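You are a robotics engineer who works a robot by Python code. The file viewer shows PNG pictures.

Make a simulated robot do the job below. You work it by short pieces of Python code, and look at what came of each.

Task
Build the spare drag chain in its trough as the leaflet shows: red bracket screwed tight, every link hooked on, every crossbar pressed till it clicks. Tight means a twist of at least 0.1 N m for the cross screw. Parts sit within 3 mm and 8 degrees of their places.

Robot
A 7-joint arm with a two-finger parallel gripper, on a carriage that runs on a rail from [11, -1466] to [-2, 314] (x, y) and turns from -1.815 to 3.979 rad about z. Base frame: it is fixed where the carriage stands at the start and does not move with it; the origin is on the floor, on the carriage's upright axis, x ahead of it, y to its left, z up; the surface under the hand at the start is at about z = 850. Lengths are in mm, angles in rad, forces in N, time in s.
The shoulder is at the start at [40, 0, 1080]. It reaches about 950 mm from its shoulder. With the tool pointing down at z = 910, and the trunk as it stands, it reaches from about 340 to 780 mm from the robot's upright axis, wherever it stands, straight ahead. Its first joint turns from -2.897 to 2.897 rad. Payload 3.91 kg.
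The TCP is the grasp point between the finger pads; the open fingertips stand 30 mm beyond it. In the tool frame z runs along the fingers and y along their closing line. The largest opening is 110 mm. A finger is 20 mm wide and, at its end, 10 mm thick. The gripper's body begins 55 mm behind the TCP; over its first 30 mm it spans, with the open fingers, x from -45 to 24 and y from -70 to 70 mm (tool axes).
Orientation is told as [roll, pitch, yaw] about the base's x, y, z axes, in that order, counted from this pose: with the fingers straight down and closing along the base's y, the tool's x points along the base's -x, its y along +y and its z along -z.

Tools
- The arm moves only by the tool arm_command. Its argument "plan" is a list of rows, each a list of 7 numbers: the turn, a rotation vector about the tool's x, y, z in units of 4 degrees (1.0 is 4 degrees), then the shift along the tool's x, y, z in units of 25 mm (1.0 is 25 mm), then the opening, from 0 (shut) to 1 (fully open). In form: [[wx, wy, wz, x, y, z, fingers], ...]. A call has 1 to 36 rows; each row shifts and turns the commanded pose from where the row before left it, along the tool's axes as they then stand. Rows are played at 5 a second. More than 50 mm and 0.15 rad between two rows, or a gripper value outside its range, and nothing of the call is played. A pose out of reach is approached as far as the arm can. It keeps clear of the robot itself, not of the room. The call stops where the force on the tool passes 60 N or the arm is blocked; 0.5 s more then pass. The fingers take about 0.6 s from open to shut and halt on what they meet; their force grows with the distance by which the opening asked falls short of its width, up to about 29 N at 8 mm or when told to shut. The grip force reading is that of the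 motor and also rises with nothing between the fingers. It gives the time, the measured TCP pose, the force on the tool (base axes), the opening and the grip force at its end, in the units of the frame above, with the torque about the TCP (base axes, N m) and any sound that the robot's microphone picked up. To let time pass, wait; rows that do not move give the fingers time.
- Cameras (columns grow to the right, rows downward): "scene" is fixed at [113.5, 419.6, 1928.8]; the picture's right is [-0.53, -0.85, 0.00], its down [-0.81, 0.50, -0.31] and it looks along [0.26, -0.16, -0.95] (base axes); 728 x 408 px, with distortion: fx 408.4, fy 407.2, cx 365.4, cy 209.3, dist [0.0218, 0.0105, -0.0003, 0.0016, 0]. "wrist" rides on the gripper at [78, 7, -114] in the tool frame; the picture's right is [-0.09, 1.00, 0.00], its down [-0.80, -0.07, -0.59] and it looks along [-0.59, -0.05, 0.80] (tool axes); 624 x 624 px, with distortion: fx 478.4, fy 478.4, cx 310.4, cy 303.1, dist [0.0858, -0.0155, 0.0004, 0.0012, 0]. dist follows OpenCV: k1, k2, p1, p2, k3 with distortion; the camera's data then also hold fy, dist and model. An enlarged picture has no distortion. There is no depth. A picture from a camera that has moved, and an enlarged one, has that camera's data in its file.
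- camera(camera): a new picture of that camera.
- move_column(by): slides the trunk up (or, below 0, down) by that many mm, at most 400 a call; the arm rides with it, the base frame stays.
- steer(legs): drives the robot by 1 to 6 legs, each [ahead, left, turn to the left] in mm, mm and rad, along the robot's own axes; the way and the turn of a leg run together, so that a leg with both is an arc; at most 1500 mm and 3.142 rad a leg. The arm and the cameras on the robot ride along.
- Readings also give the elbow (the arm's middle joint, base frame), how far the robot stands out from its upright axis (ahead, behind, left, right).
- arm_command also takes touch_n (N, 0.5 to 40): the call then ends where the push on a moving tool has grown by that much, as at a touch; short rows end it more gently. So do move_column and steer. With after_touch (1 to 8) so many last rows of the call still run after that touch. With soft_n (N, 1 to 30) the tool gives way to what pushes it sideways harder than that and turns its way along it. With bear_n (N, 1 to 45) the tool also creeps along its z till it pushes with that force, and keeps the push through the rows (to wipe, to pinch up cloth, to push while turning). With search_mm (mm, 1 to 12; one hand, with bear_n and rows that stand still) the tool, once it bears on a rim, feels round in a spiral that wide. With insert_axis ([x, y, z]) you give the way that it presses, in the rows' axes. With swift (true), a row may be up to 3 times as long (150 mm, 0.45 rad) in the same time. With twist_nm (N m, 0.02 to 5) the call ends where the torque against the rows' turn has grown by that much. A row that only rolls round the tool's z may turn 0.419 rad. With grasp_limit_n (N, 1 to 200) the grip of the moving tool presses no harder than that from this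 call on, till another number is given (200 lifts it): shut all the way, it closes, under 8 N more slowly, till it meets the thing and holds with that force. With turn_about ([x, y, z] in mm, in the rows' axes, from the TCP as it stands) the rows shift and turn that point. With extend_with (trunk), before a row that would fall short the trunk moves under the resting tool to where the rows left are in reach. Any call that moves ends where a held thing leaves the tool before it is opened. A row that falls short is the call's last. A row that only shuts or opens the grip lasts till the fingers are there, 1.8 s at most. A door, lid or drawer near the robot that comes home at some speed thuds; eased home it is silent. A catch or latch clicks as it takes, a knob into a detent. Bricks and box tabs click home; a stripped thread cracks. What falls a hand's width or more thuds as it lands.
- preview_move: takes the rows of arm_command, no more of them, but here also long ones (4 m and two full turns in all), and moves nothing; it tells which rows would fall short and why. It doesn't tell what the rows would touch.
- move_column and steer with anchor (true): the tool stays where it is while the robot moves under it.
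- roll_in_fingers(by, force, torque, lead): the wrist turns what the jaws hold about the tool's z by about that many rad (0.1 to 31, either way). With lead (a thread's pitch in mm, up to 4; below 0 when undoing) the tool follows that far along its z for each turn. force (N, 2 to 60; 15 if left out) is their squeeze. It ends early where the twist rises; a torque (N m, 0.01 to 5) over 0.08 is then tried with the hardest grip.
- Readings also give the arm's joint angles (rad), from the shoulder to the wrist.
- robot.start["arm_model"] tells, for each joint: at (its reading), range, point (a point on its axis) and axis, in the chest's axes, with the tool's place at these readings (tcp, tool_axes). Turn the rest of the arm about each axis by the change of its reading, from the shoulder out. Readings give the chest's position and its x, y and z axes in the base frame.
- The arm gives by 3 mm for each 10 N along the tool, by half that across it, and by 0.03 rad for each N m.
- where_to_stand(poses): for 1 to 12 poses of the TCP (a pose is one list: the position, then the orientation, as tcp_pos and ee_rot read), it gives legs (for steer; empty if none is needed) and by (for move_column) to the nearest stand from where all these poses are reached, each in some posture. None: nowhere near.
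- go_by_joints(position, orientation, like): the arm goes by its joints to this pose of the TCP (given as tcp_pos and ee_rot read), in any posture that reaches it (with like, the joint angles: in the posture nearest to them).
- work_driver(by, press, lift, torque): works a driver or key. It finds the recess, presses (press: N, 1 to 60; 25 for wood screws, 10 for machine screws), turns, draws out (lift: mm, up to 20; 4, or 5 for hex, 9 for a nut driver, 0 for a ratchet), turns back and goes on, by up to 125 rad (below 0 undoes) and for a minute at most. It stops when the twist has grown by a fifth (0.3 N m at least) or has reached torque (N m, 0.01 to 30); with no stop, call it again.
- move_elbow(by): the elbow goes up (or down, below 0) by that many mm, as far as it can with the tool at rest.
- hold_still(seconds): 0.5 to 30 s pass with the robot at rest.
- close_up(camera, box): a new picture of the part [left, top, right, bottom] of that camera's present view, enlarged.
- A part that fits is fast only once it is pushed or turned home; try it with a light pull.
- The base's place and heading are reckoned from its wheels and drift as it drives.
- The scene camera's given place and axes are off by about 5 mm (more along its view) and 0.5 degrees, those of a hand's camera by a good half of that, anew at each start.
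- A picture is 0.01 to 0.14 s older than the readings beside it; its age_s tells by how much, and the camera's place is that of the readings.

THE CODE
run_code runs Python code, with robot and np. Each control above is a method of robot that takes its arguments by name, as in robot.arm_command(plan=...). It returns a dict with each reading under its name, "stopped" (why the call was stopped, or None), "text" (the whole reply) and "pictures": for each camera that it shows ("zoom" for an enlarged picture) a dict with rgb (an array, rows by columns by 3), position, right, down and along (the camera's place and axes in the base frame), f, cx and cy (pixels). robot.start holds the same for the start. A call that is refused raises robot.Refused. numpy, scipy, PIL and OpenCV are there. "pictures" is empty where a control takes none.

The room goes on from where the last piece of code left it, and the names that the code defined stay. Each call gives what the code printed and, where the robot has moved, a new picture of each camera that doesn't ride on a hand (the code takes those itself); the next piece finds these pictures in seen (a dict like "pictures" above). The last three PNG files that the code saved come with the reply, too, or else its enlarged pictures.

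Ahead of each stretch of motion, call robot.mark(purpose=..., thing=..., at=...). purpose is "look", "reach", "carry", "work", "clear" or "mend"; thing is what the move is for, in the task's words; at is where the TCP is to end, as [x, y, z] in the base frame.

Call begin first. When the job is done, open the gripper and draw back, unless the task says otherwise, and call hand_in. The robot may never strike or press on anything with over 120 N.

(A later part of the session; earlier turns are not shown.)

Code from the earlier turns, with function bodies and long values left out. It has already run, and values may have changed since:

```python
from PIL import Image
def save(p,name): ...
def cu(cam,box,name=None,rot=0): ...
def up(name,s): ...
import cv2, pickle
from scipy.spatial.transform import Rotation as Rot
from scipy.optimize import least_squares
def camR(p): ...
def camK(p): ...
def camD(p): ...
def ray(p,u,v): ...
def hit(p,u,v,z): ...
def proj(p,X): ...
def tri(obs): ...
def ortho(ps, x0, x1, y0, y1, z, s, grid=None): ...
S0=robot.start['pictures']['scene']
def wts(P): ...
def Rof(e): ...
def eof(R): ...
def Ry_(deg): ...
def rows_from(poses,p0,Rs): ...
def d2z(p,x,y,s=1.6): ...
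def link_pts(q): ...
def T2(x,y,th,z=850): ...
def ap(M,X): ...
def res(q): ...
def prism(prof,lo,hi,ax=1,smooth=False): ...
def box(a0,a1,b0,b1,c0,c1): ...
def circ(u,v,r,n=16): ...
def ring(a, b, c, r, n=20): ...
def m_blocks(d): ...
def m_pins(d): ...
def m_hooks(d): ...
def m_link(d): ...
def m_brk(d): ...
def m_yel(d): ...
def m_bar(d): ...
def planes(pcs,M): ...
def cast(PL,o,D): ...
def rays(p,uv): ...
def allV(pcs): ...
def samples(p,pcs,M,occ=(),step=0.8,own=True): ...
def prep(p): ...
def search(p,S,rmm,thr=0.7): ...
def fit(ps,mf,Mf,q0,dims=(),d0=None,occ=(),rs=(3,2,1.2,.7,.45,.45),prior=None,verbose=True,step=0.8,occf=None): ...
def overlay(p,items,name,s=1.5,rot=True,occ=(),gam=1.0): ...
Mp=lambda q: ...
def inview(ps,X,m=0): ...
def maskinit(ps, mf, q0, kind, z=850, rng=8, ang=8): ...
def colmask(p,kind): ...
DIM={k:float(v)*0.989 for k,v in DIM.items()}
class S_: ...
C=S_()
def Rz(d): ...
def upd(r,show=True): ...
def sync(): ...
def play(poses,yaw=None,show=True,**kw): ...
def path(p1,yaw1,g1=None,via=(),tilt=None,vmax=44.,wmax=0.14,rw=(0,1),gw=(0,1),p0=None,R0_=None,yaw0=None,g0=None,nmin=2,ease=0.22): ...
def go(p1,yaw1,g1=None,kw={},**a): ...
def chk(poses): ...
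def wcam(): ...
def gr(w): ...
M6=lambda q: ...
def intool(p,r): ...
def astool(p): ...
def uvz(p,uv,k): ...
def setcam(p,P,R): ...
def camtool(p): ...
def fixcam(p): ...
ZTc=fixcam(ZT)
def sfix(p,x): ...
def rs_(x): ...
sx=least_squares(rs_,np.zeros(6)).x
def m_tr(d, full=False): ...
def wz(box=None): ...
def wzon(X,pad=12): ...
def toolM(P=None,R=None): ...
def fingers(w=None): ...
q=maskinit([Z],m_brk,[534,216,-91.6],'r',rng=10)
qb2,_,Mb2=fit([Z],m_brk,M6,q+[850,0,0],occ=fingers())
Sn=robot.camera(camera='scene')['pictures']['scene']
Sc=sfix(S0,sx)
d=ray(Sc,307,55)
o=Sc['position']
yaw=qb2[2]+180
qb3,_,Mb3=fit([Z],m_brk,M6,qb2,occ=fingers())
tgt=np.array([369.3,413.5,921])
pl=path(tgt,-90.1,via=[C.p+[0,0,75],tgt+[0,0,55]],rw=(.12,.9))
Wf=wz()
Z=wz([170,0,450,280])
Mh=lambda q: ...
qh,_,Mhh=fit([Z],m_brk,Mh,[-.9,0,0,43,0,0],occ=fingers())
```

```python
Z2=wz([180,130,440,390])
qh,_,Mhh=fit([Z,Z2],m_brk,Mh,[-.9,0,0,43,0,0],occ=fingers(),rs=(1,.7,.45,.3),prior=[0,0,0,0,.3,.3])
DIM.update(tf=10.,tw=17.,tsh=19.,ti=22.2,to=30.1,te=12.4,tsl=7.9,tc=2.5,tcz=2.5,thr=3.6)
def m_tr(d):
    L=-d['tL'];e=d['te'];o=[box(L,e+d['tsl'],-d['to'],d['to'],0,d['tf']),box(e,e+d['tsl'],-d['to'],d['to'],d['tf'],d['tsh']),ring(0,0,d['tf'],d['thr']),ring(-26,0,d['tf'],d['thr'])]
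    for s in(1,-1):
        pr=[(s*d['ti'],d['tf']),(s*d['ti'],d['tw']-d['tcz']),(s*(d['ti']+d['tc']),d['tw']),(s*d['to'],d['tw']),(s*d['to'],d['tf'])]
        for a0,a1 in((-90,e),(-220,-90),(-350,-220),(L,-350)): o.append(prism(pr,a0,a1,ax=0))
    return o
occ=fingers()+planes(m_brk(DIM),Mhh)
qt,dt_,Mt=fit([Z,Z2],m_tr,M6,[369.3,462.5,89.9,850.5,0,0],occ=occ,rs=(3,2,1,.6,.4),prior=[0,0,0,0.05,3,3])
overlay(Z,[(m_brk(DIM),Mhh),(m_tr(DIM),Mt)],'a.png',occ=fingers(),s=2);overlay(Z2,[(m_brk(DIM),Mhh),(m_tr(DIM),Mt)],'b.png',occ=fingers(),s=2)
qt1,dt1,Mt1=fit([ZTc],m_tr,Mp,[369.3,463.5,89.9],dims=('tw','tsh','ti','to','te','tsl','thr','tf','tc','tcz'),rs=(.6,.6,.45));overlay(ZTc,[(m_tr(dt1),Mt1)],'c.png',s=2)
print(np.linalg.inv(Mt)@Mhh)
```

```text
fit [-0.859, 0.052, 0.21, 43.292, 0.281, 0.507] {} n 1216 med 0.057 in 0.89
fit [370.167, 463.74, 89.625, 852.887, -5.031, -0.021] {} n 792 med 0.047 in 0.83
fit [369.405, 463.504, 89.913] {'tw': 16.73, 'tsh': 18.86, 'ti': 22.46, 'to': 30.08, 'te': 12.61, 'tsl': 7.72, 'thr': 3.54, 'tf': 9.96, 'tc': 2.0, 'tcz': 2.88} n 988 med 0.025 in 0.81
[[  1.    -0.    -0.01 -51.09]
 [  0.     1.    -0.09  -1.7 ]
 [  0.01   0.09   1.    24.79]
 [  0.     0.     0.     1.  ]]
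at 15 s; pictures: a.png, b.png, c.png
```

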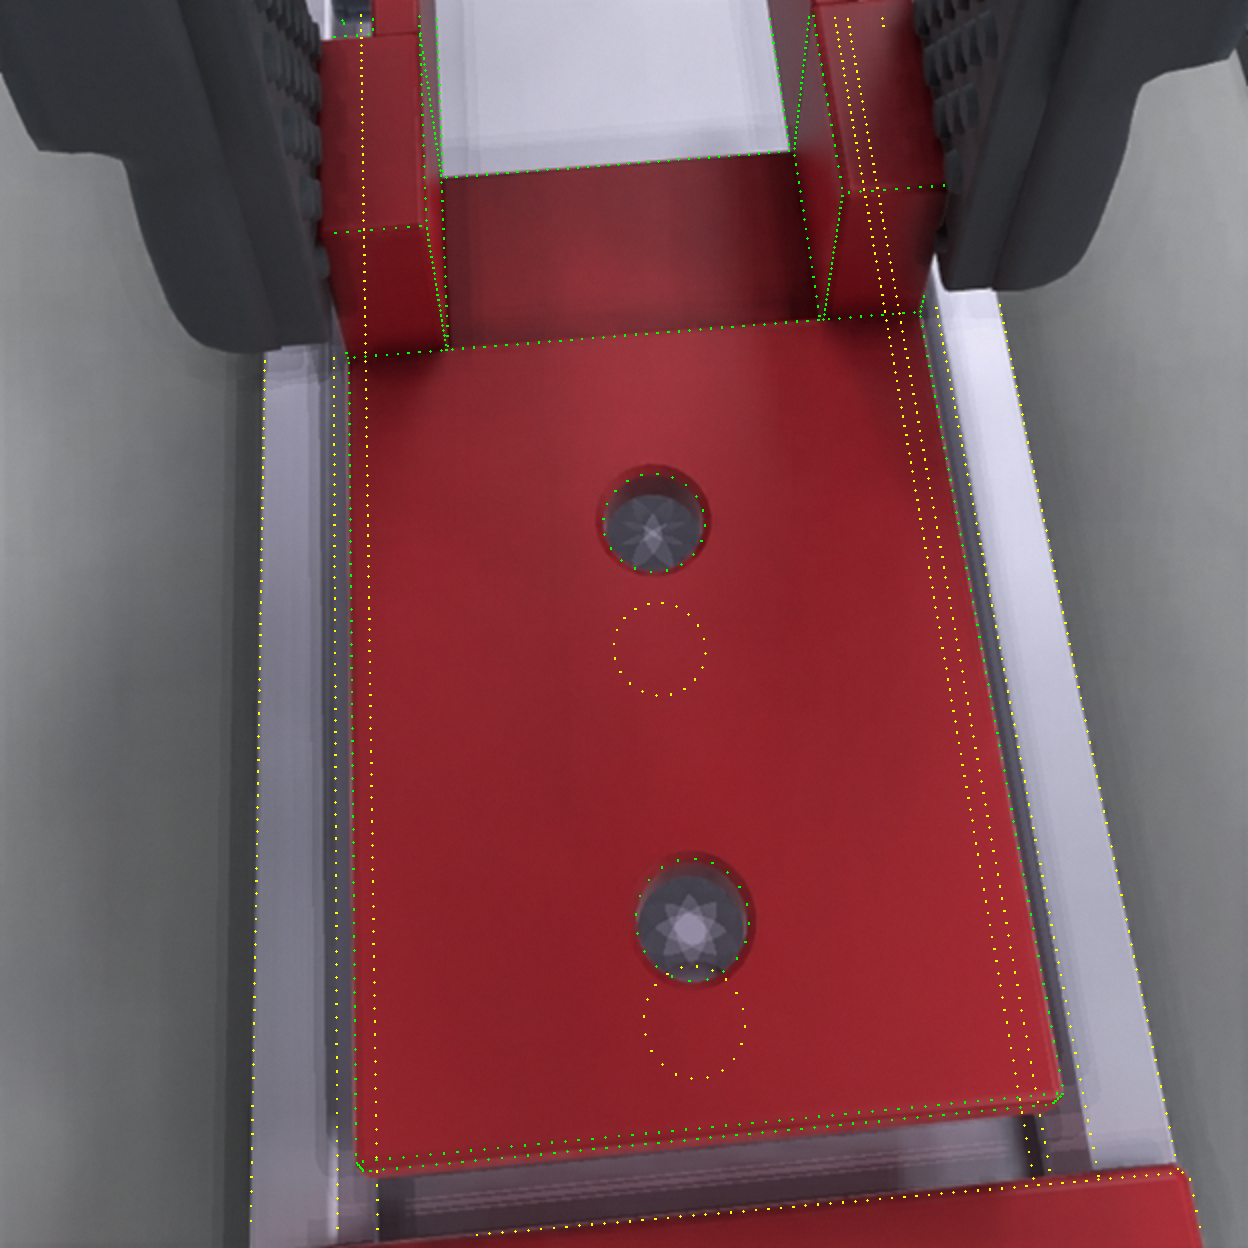

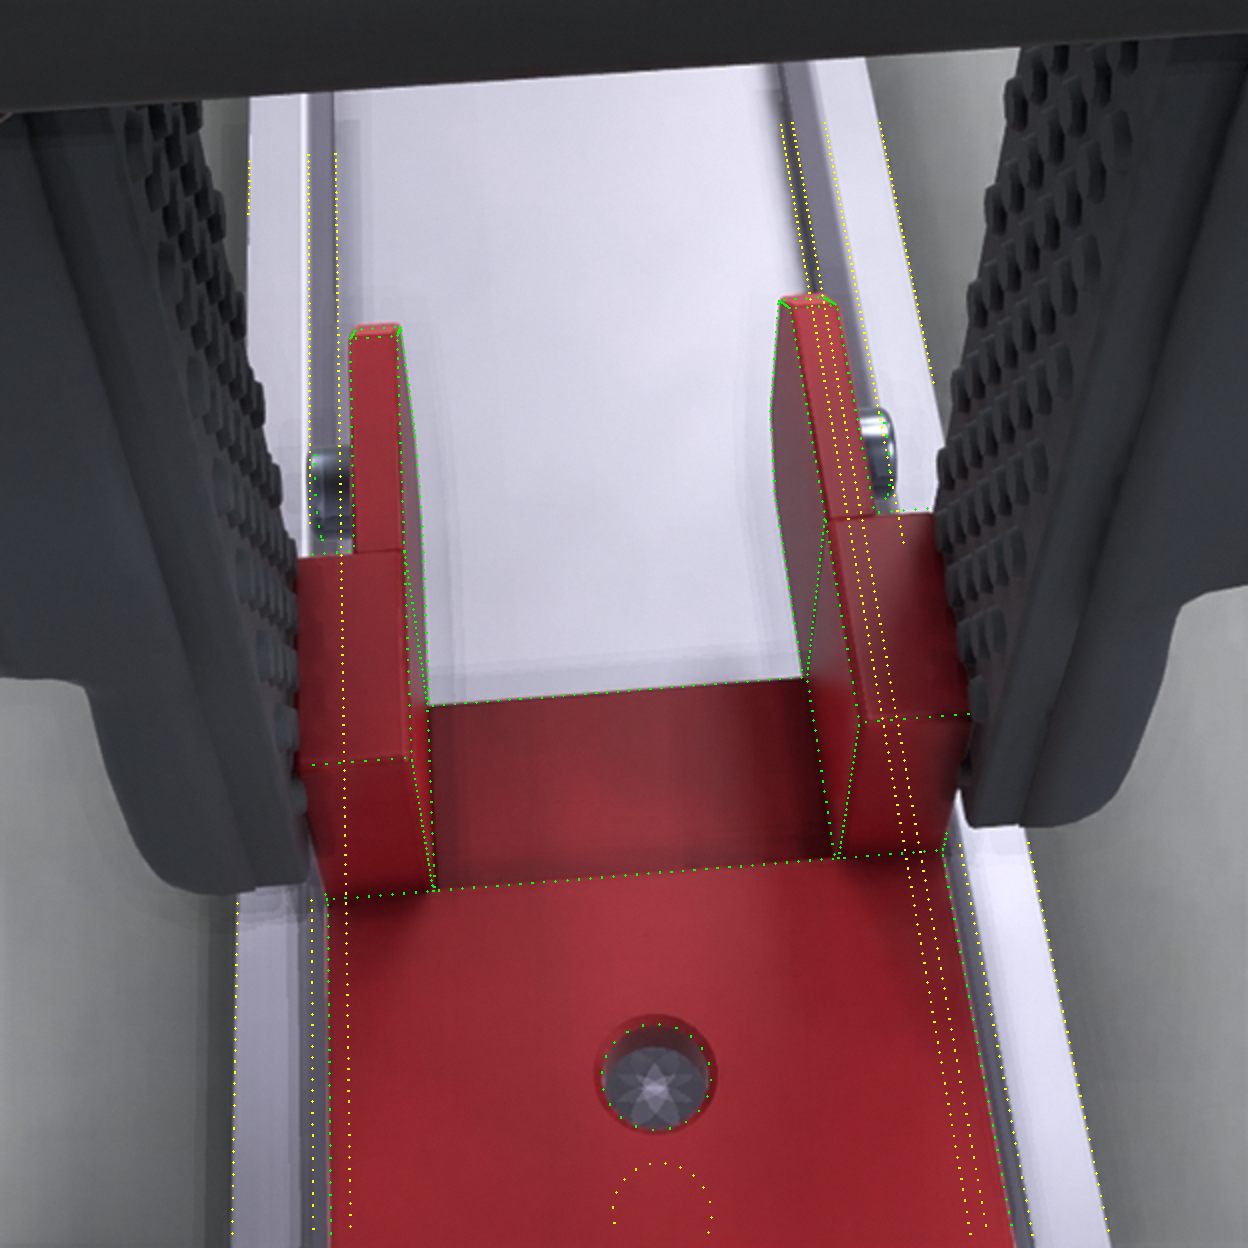

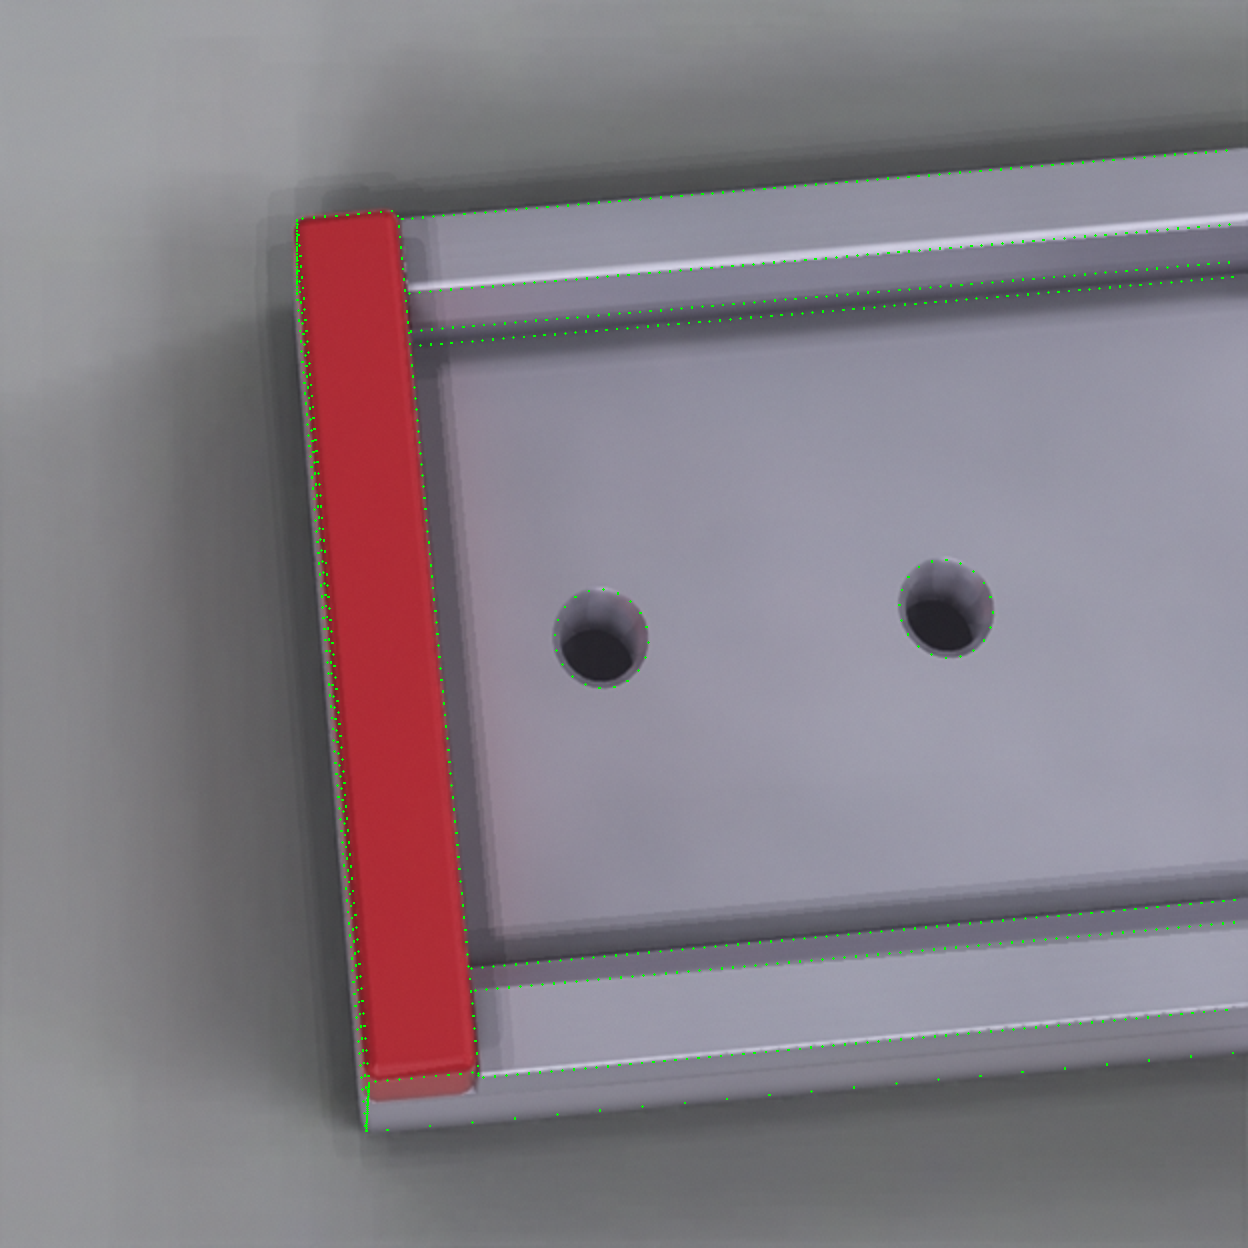

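```python
def fit(ps,mf,Mf,q0,dims=(),d0=None,occ=(),rs=(3,2,1.2,.7,.45,.45),prior=None,verbose=True,step=0.8,thr=0.7):
    d=dict(d0 or DIM);nq=len(q0);x=np.r_[q0,[d[k] for k in dims]];x0=x.copy();fixed=mf(d) if not dims else None
    def un(x):
        dd=dict(d);dd.update(zip(dims,x[nq:]));return (fixed if fixed is not None else mf(dd)),Mf(x[:nq]),dd
    for rmm in rs:
        pcs,M,_=un(x);obs=[];fs=max(rmm/5,.1)
        for p in ps:
            S=samples(p,pcs,M,list(occ),step)
            if S is None or len(S['I'])<3: continue
            tg,w=search(p,S,rmm,thr)
            if rmm>1.5: w=w*np.where(S['sil'],1,0.3)
            obs.append((p,S,tg,w))
        def f(x,raw=False):
            pcs,M,_=un(x);V=ap(M,allV(pcs));o=[]
            for p,S,tg,w in obs:
                e=((proj(p,V[S['I']]*(1-S['T'])+V[S['J']]*S['T'])-tg)*S['n']).sum(1)/S['sc']
                o.append(e[w>0.2] if raw else np.sign(e)*fs*np.sqrt(np.log1p((e/fs)**2)*w))
            if not raw:
                o.append((x[nq:]-x0[nq:])*0.03)
                if prior is not None: o.append((x[:nq]-x0[:nq])*np.array(prior))
            return np.concatenate(o)
        x=least_squares(f,x,x_scale='jac',max_nfev=15).x
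    e=f(x,True);pcs,M,dd=un(x);fit.q=(len(e),float(np.median(np.abs(e))),float(np.mean(np.abs(e)<.2)))
    if verbose: print('fit',x[:nq].round(2).tolist(),{k:round(float(dd[k]),2) for k in dims} or '','n %d med %.3f in %.2f'%fit.q)
    return x[:nq],dd,M
DIM.update(tf=10.,tw=16.8,tsh=18.9,ti=22.45,to=30.08,te=12.6,tsl=7.75,tc=2.,tcz=2.9,thr=3.55)
qt,dt_,Mt=fit([Z,Z2],m_tr,M6,[369.3,463.3,89.8,851.5,0,0],occ=occ,rs=(1.5,1,.6,.4),prior=[0,0,0,0.05,5,1])
overlay(Z,[(m_brk(DIM),Mhh),(m_tr(DIM),Mt)],'a.png',occ=fingers(),s=2)
rel=np.linalg.inv(Mt)@Mhh;print(rel[:3,3],Rot.from_matrix(rel[:3,:3]).as_euler('xyz',degrees=True),DIM['h2'],DIM['bL'])
```

```text
fit [369.11, 463.46, 89.66, 851.93, -0.0, -0.11]  n 766 med 0.026 in 0.74
[-50.77  -0.54  25.88] [ 0.28 -0.39  0.03] 48.40729338522737 60.02294410761628
at 15 s; pictures: a.png
```

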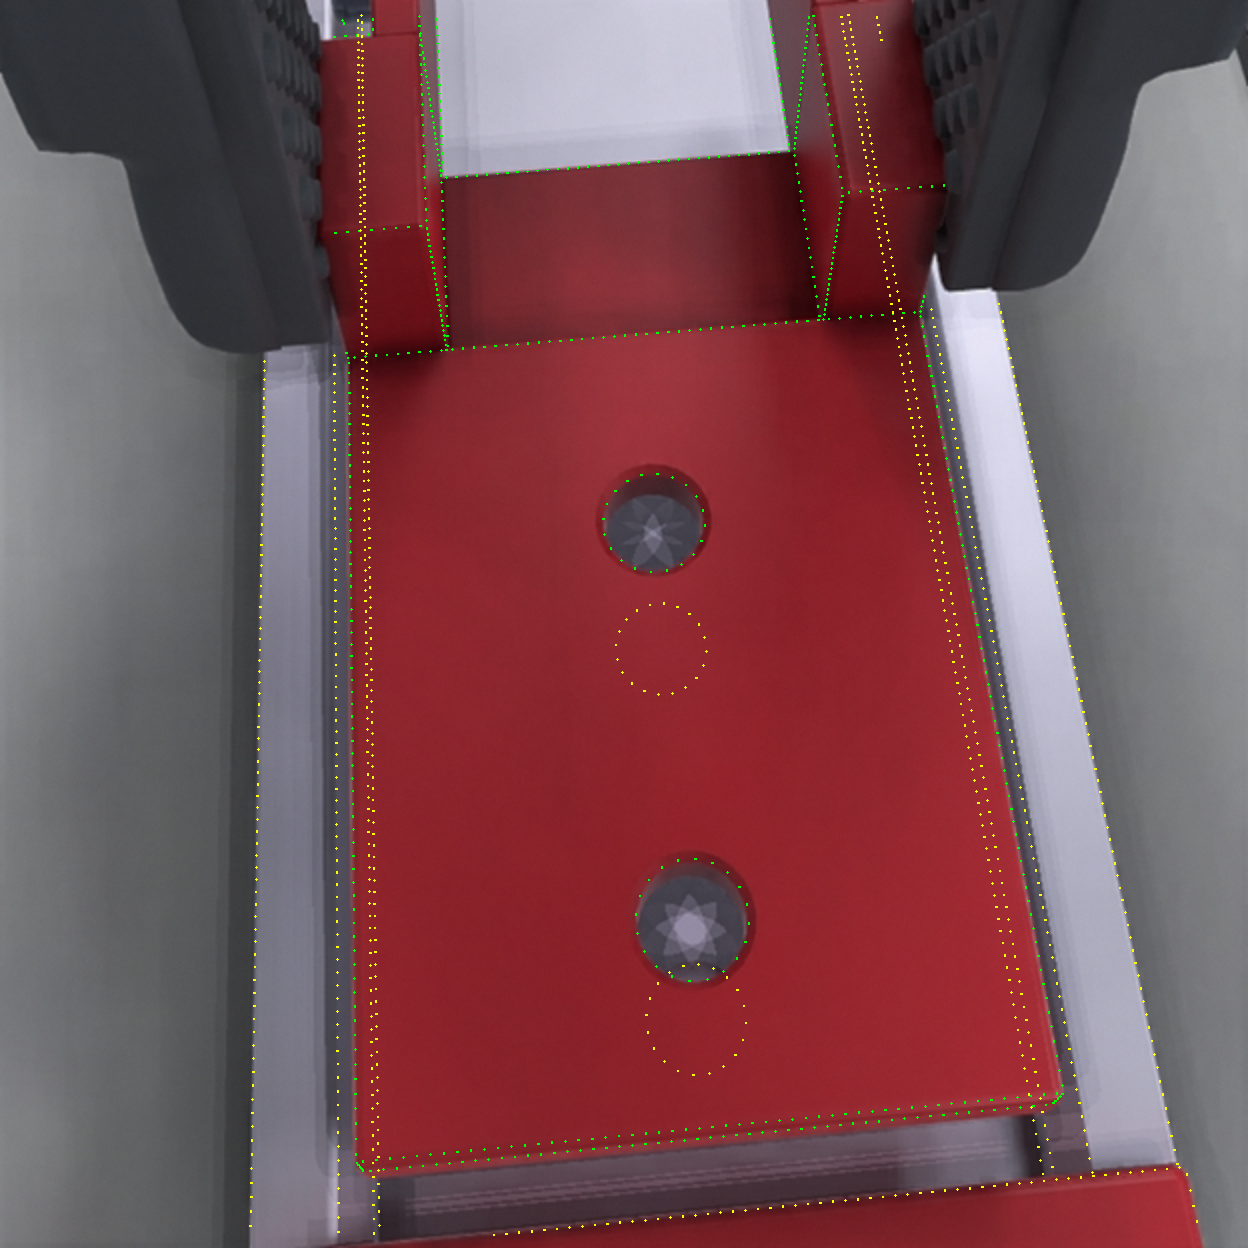

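```python
dv=Mt[:3,:3]@np.array([1.9,0.5,-13.6]);tgt=C.p+dv
pl=path(tgt,C.yaw,via=[C.p+[dv[0],dv[1],dv[2]*.3]],vmax=5)
r=play(pl,touch_n=6)
Z=wz([170,0,450,280]);Z2=wz([180,130,440,390])
qh,_,Mhh=fit([Z,Z2],m_brk,Mh,qh,occ=fingers(),rs=(.7,.45,.3),prior=[0,0,0,0,.3,.3]);occ=fingers()+planes(m_brk(DIM),Mhh)
qt,dt_,Mt=fit([Z,Z2],m_tr,M6,qt,occ=occ,rs=(2,1.5,1,.6,.4),prior=[0,0,0,0.05,5,1])
overlay(Z,[(m_brk(DIM),Mhh),(m_tr(DIM),Mt)],'a.png',occ=fingers(),s=2)
rel=np.linalg.inv(Mt)@Mhh;print(rel[:3,3],Rot.from_matrix(rel[:3,:3]).as_euler('xyz',degrees=True))
```

```text
t 16.7 tcp [368.7, 416.1, 906.7] rot [  0.    -0.23 -89.78] err [-0.1  0.7 -0.7] F [0.1, -0.2, -0.7] T [-0.01, -0.04, 0.0] w 41.8 gf 28.8 q [-0.86  0.42 -0.64  2.38  0.54  0.48  1.35] ["joints allow a turn about the tool's z of: [2.269, -5.934]"]
fit [-0.53, 0.05, 0.25, 42.74, 0.39, 0.45]  n 1247 med 0.074 in 0.92
fit [368.71, 463.8, 89.62, 851.22, -0.01, -0.07]  n 693 med 0.031 in 0.87
[-48.88  -0.48  13.51] [ 0.39 -0.38  0.02]
at 17 s; pictures: scene, a.png
```

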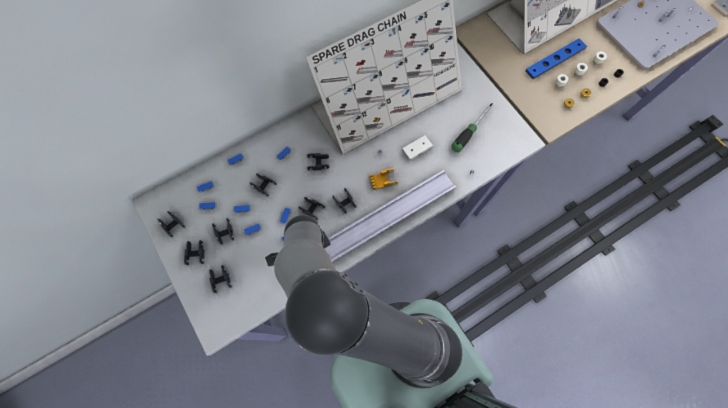

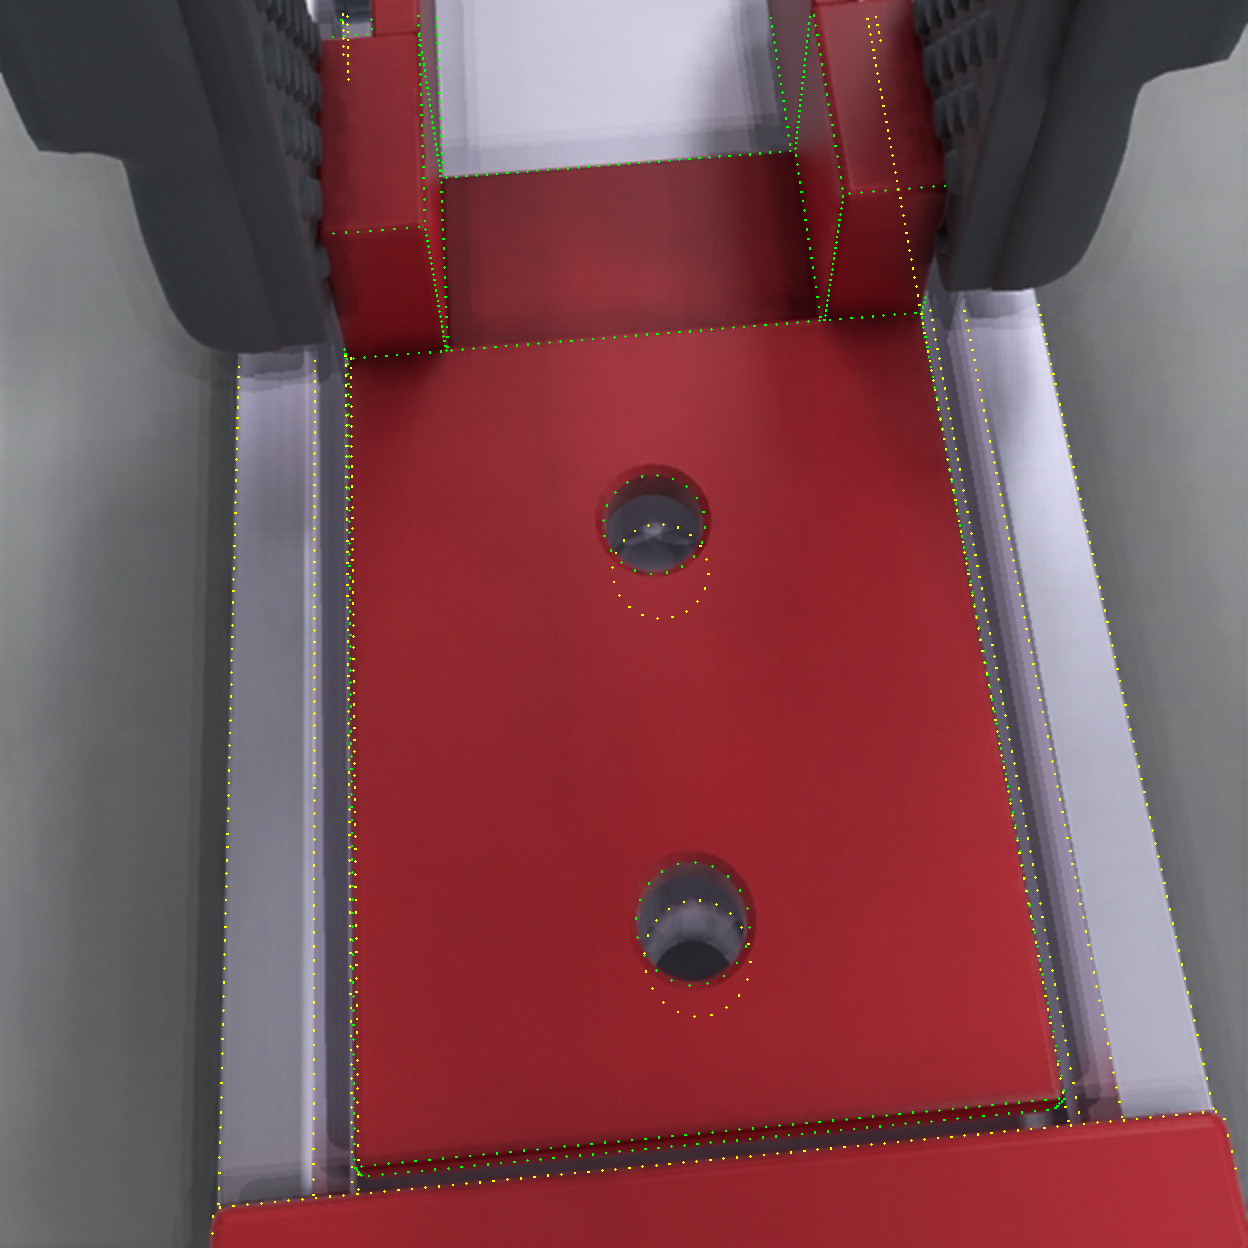

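```python
dv=Mt[:3,:3]@np.array([0.5,0.4,0]);p0=C.p.copy()
pl=[(p0+dv*min(1,(i+1)/2)+[0,0,-1.1*(i+1)],C.R,0.) for i in range(5)]
r=play(pl,touch_n=4)
Z=wz([170,0,450,280]);Z2=wz([180,130,440,390])
qh,_,Mhh=fit([Z,Z2],m_brk,Mh,qh,occ=fingers(),rs=(.7,.45,.3),prior=[0,0,0,0,.3,.3]);occ=fingers()+planes(m_brk(DIM),Mhh)
qt,dt_,Mt=fit([Z,Z2],m_tr,M6,qt,occ=occ,rs=(2,1.5,1,.6,.4),prior=[0,0,0,0.05,5,1])
overlay(Z,[],'a.png',occ=fingers(),s=2)
rel=np.linalg.inv(Mt)@Mhh;print(rel[:3,3],Rot.from_matrix(rel[:3,:3]).as_euler('xyz',degrees=True))
```

```text
t 18.4 tcp [368.7, 417.0, 904.1] rot [ -0.06   0.11 -89.9 ] err [0.3 1.1 2.2] F [1.0, 0.1, 0.0] T [0.0, 0.0, 0.03] w 41.8 gf 28.8 q [-0.85  0.42 -0.63  2.38  0.56  0.48  1.33] ["joints allow a turn about the tool's z of: [2.269, -5.934]", "stopped in row 5: the force on the tool changed by as much as was asked; the commanded pose now lies on the row's line, as far along as the tool got"]
STOPPED stopped in row 5: the force on the tool changed by as much as was asked; the commanded pose now lies on the row's line, as far along as the tool got
fit [-0.57, 0.11, 0.36, 42.79, 0.26, 0.88]  n 1271 med 0.065 in 0.85
fit [368.45, 464.02, 89.67, 848.44, -0.01, 0.19]  n 760 med 0.030 in 0.89
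[-48.69  -0.35  10.51] [ 0.28 -1.06 -0.13]
at 18 s; pictures: scene, a.png
```

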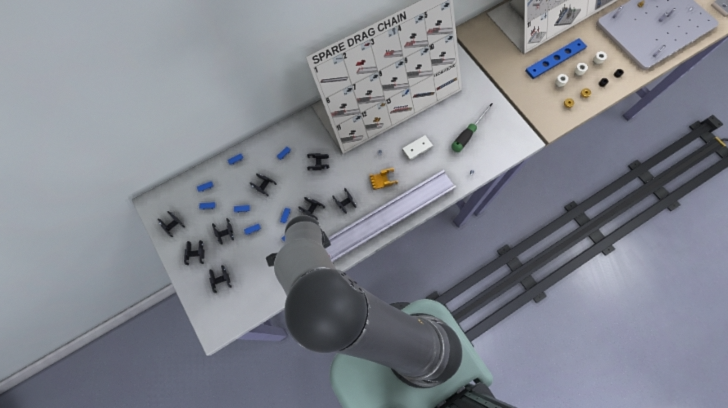

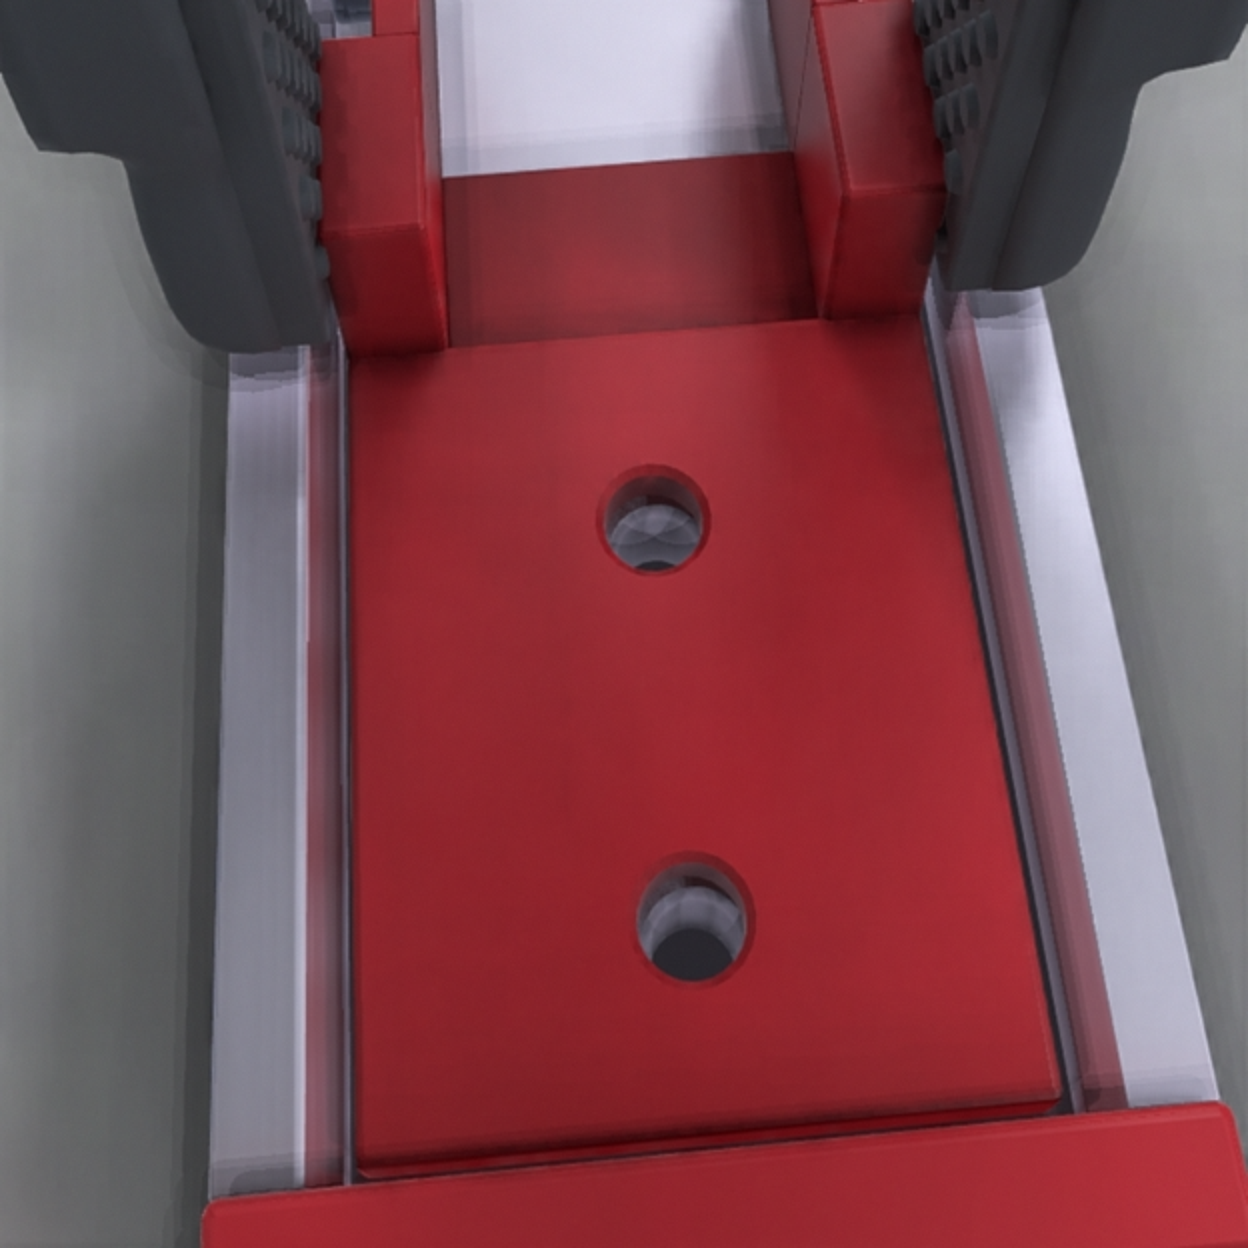

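```python
C.p[2]=904.0
SA=sfix(cu('scene',[370,143,390,163]),sx);SB=sfix(cu('scene',[462,162,482,182]),sx)
def blobc(p):
    a=np.asarray(p['rgb']).astype(float);m=(a[...,2]-a[...,0]>14);m=cv2.morphologyEx(m.astype(np.uint8),cv2.MORPH_CLOSE,np.ones((15,15),np.uint8));dt=cv2.distanceTransform(m,cv2.DIST_L2,5);v,u=np.unravel_index(dt.argmax(),dt.shape);return u,v
scA=hit(SA,*blobc(SA),865);scB=hit(SB,*blobc(SB),865);print(scA,scB)
robot.mark(purpose='clear',thing='red bracket',at=(C.p+[0,0,30]).tolist())
r=play([(C.p,C.R,gr(56))])
Z=wz([170,0,450,280]);overlay(Z,[],'b.png',s=1.5)
tgt=np.array([scA[0],scA[1],922.])
robot.mark(purpose='reach',thing='first cross screw',at=[scA[0],scA[1],892])
pl=path(tgt,0,gr(28),via=[C.p+[0,0,75],tgt+[0,0,45]],rw=(.12,.9),gw=(.25,.8));print(len(pl));chk(pl)
r=play(pl,0)
Z=wzon([[scA[0],scA[1],850],[scA[0],scA[1],868]]);overlay(Z,[],'a.png',s=1.5)
Wf=wz();overlay(Wf,[],'c.png',s=1.5)
```

```text
[541.57 107.49 865.  ] [ 284.11 -108.78  865.  ]
t 19.0 tcp [368.6, 416.0, 904.2] rot [ -0.06   0.11 -89.9 ] err [0.2 0.1 0.2] F [-0.8, 0.0, -0.3] T [-0.01, 0.02, 0.03] w 55.9 gf 0.1 q [-0.85  0.42 -0.63  2.38  0.56  0.48  1.33] ['mean force: [0.13, 0.04, -0.08]', "joints allow a turn about the tool's z of: [2.269, -5.934]"]
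16
every row is in reach
t 22.7 tcp [541.5, 107.4, 922.1] rot [-0.23 -0.06  0.23] err [-0.1 -0.1  0.1] F [0.3, 0.1, -0.4] T [0.02, -0.02, 0.02] w 27.9 gf 0.1 q [ 0.14  0.7  -0.36  1.69  0.32  0.81 -0.64] ["joints allow a turn about the tool's z of: [4.189, -3.316]"]
at 23 s; pictures: scene, b.png, a.png, c.png
```

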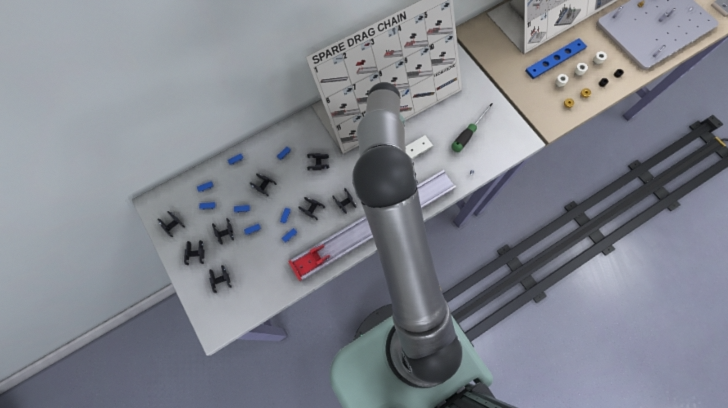

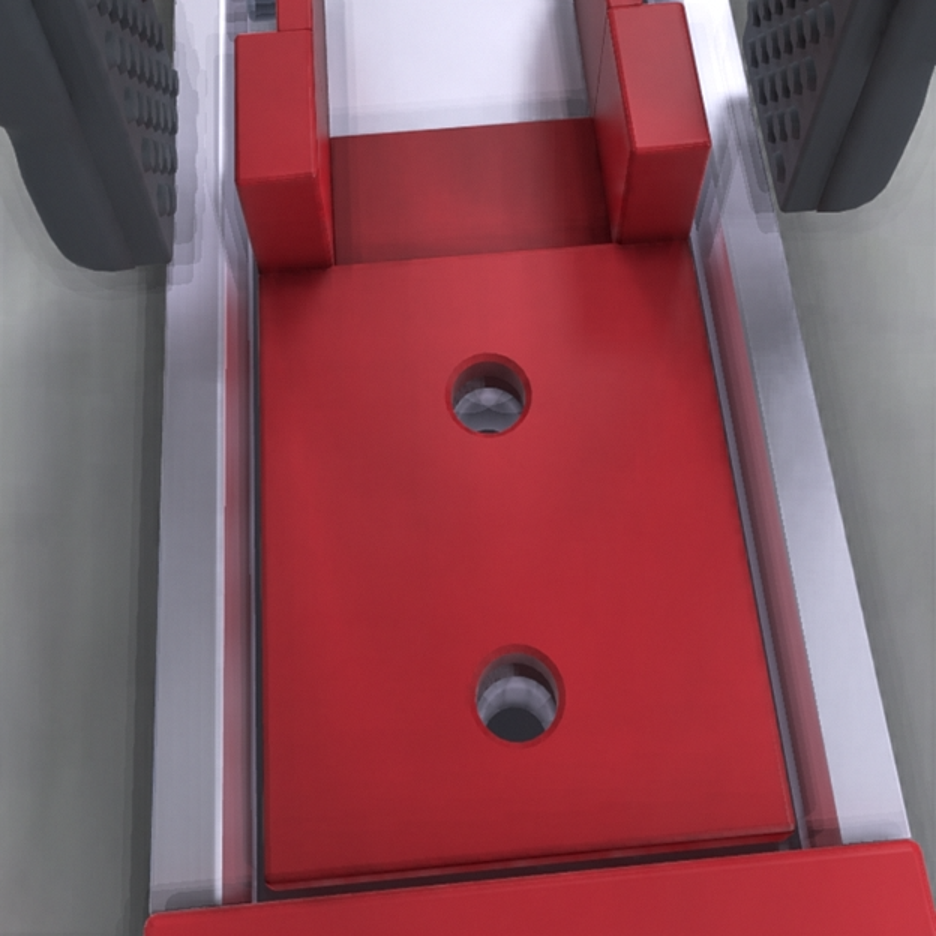

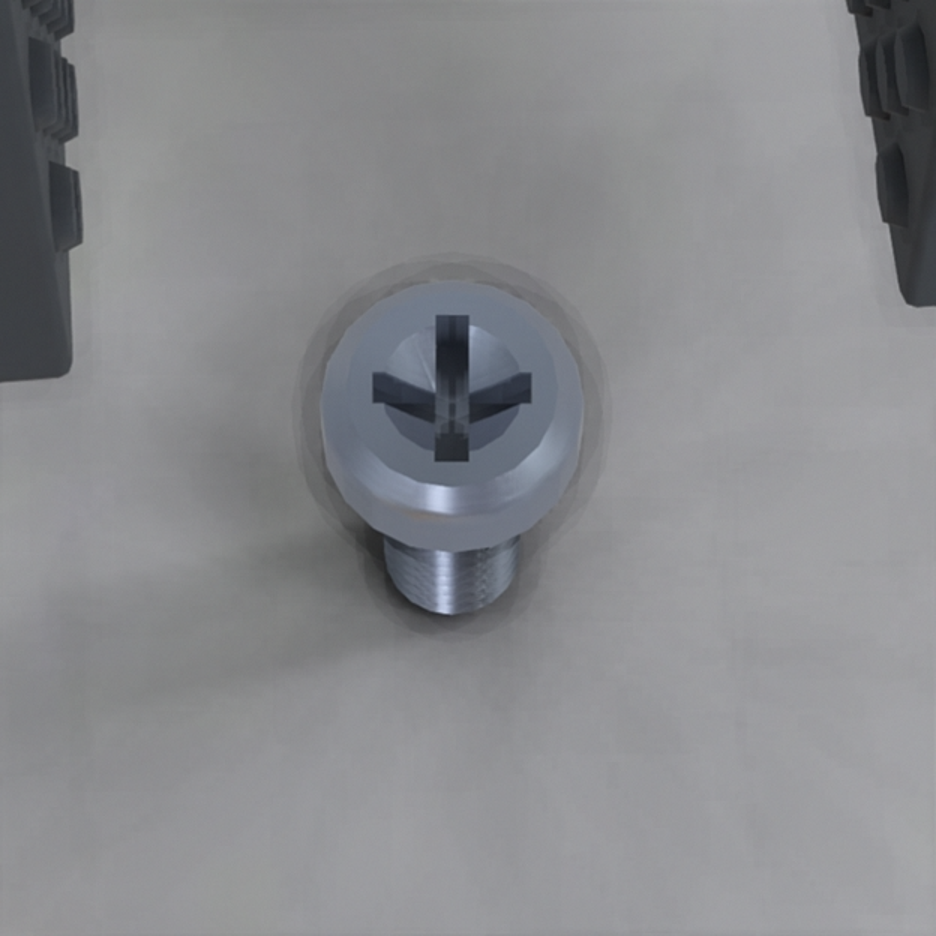

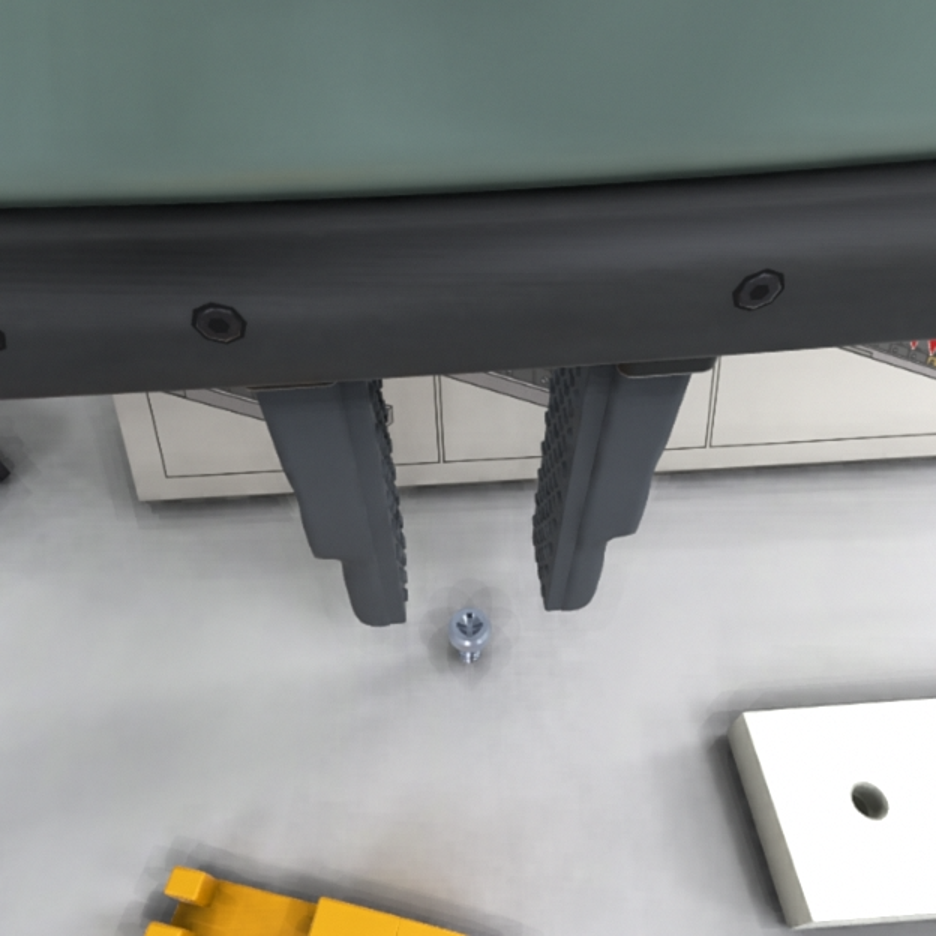

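```python
DIM.update(rs=2.95,Ls=12.,rh=5.3,hc=2.8,hh=4.4,rt=4.2)
def cone(r0,r1,z0,z1,n=28):
    V=np.array([(u,v,z0) for u,v in circ(0,0,r0,n)]+[(u,v,z1) for u,v in circ(0,0,r1,n)])
    return (V,[(i,(i+1)%n) for i in range(n)]+[(n+i,n+(i+1)%n) for i in range(n)]+[(i,n+i) for i in range(n)])
def m_scr(d): return [cone(d['rs'],d['rs'],0.3,d['Ls']),cone(d['rh'],d['rh'],d['Ls'],d['Ls']+d['hc']),cone(d['rh'],d['rt'],d['Ls']+d['hc'],d['Ls']+d['hh'])]
c=hit(Z,*d2z(Z,452,385,1.5),866.4);print(c)
for L in(10,12,14):
    c=hit(Z,*d2z(Z,452,385,1.5),854.4+L)
    qs,ds,Ms=fit([Z],m_scr,lambda q:T2(q[0],q[1],0,850.2),c[:2],dims=('rs','Ls','rh','hc','hh','rt'),d0=dict(DIM,Ls=L),rs=(.8,.5,.3,.2),step=.3)
overlay(Z,[(m_scr(ds),Ms)],'a.png',s=1.5)
ZW=wz([0,0,170,170]);overlay(ZW,[],'b.png',s=1.6)
ZW2=wz([15,60,75,120]);overlay(ZW2,[],'c.png',s=1.6)
```

```text
[542.19 108.12 866.4 ]
fit [544.05, 108.0] {'rs': 3.19, 'Ls': 7.83, 'rh': 5.59, 'hc': 3.04, 'hh': 4.88, 'rt': 4.74} n 387 med 0.036 in 0.96
fit [541.81, 108.29] {'rs': 2.98, 'Ls': 12.5, 'rh': 5.32, 'hc': 3.48, 'hh': 4.97, 'rt': 4.61} n 473 med 0.066 in 1.00
fit [541.79, 108.31] {'rs': 2.95, 'Ls': 12.54, 'rh': 5.31, 'hc': 3.52, 'hh': 4.99, 'rt': 4.61} n 485 med 0.065 in 1.00
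at 23 s; pictures: a.png, b.png, c.png
```

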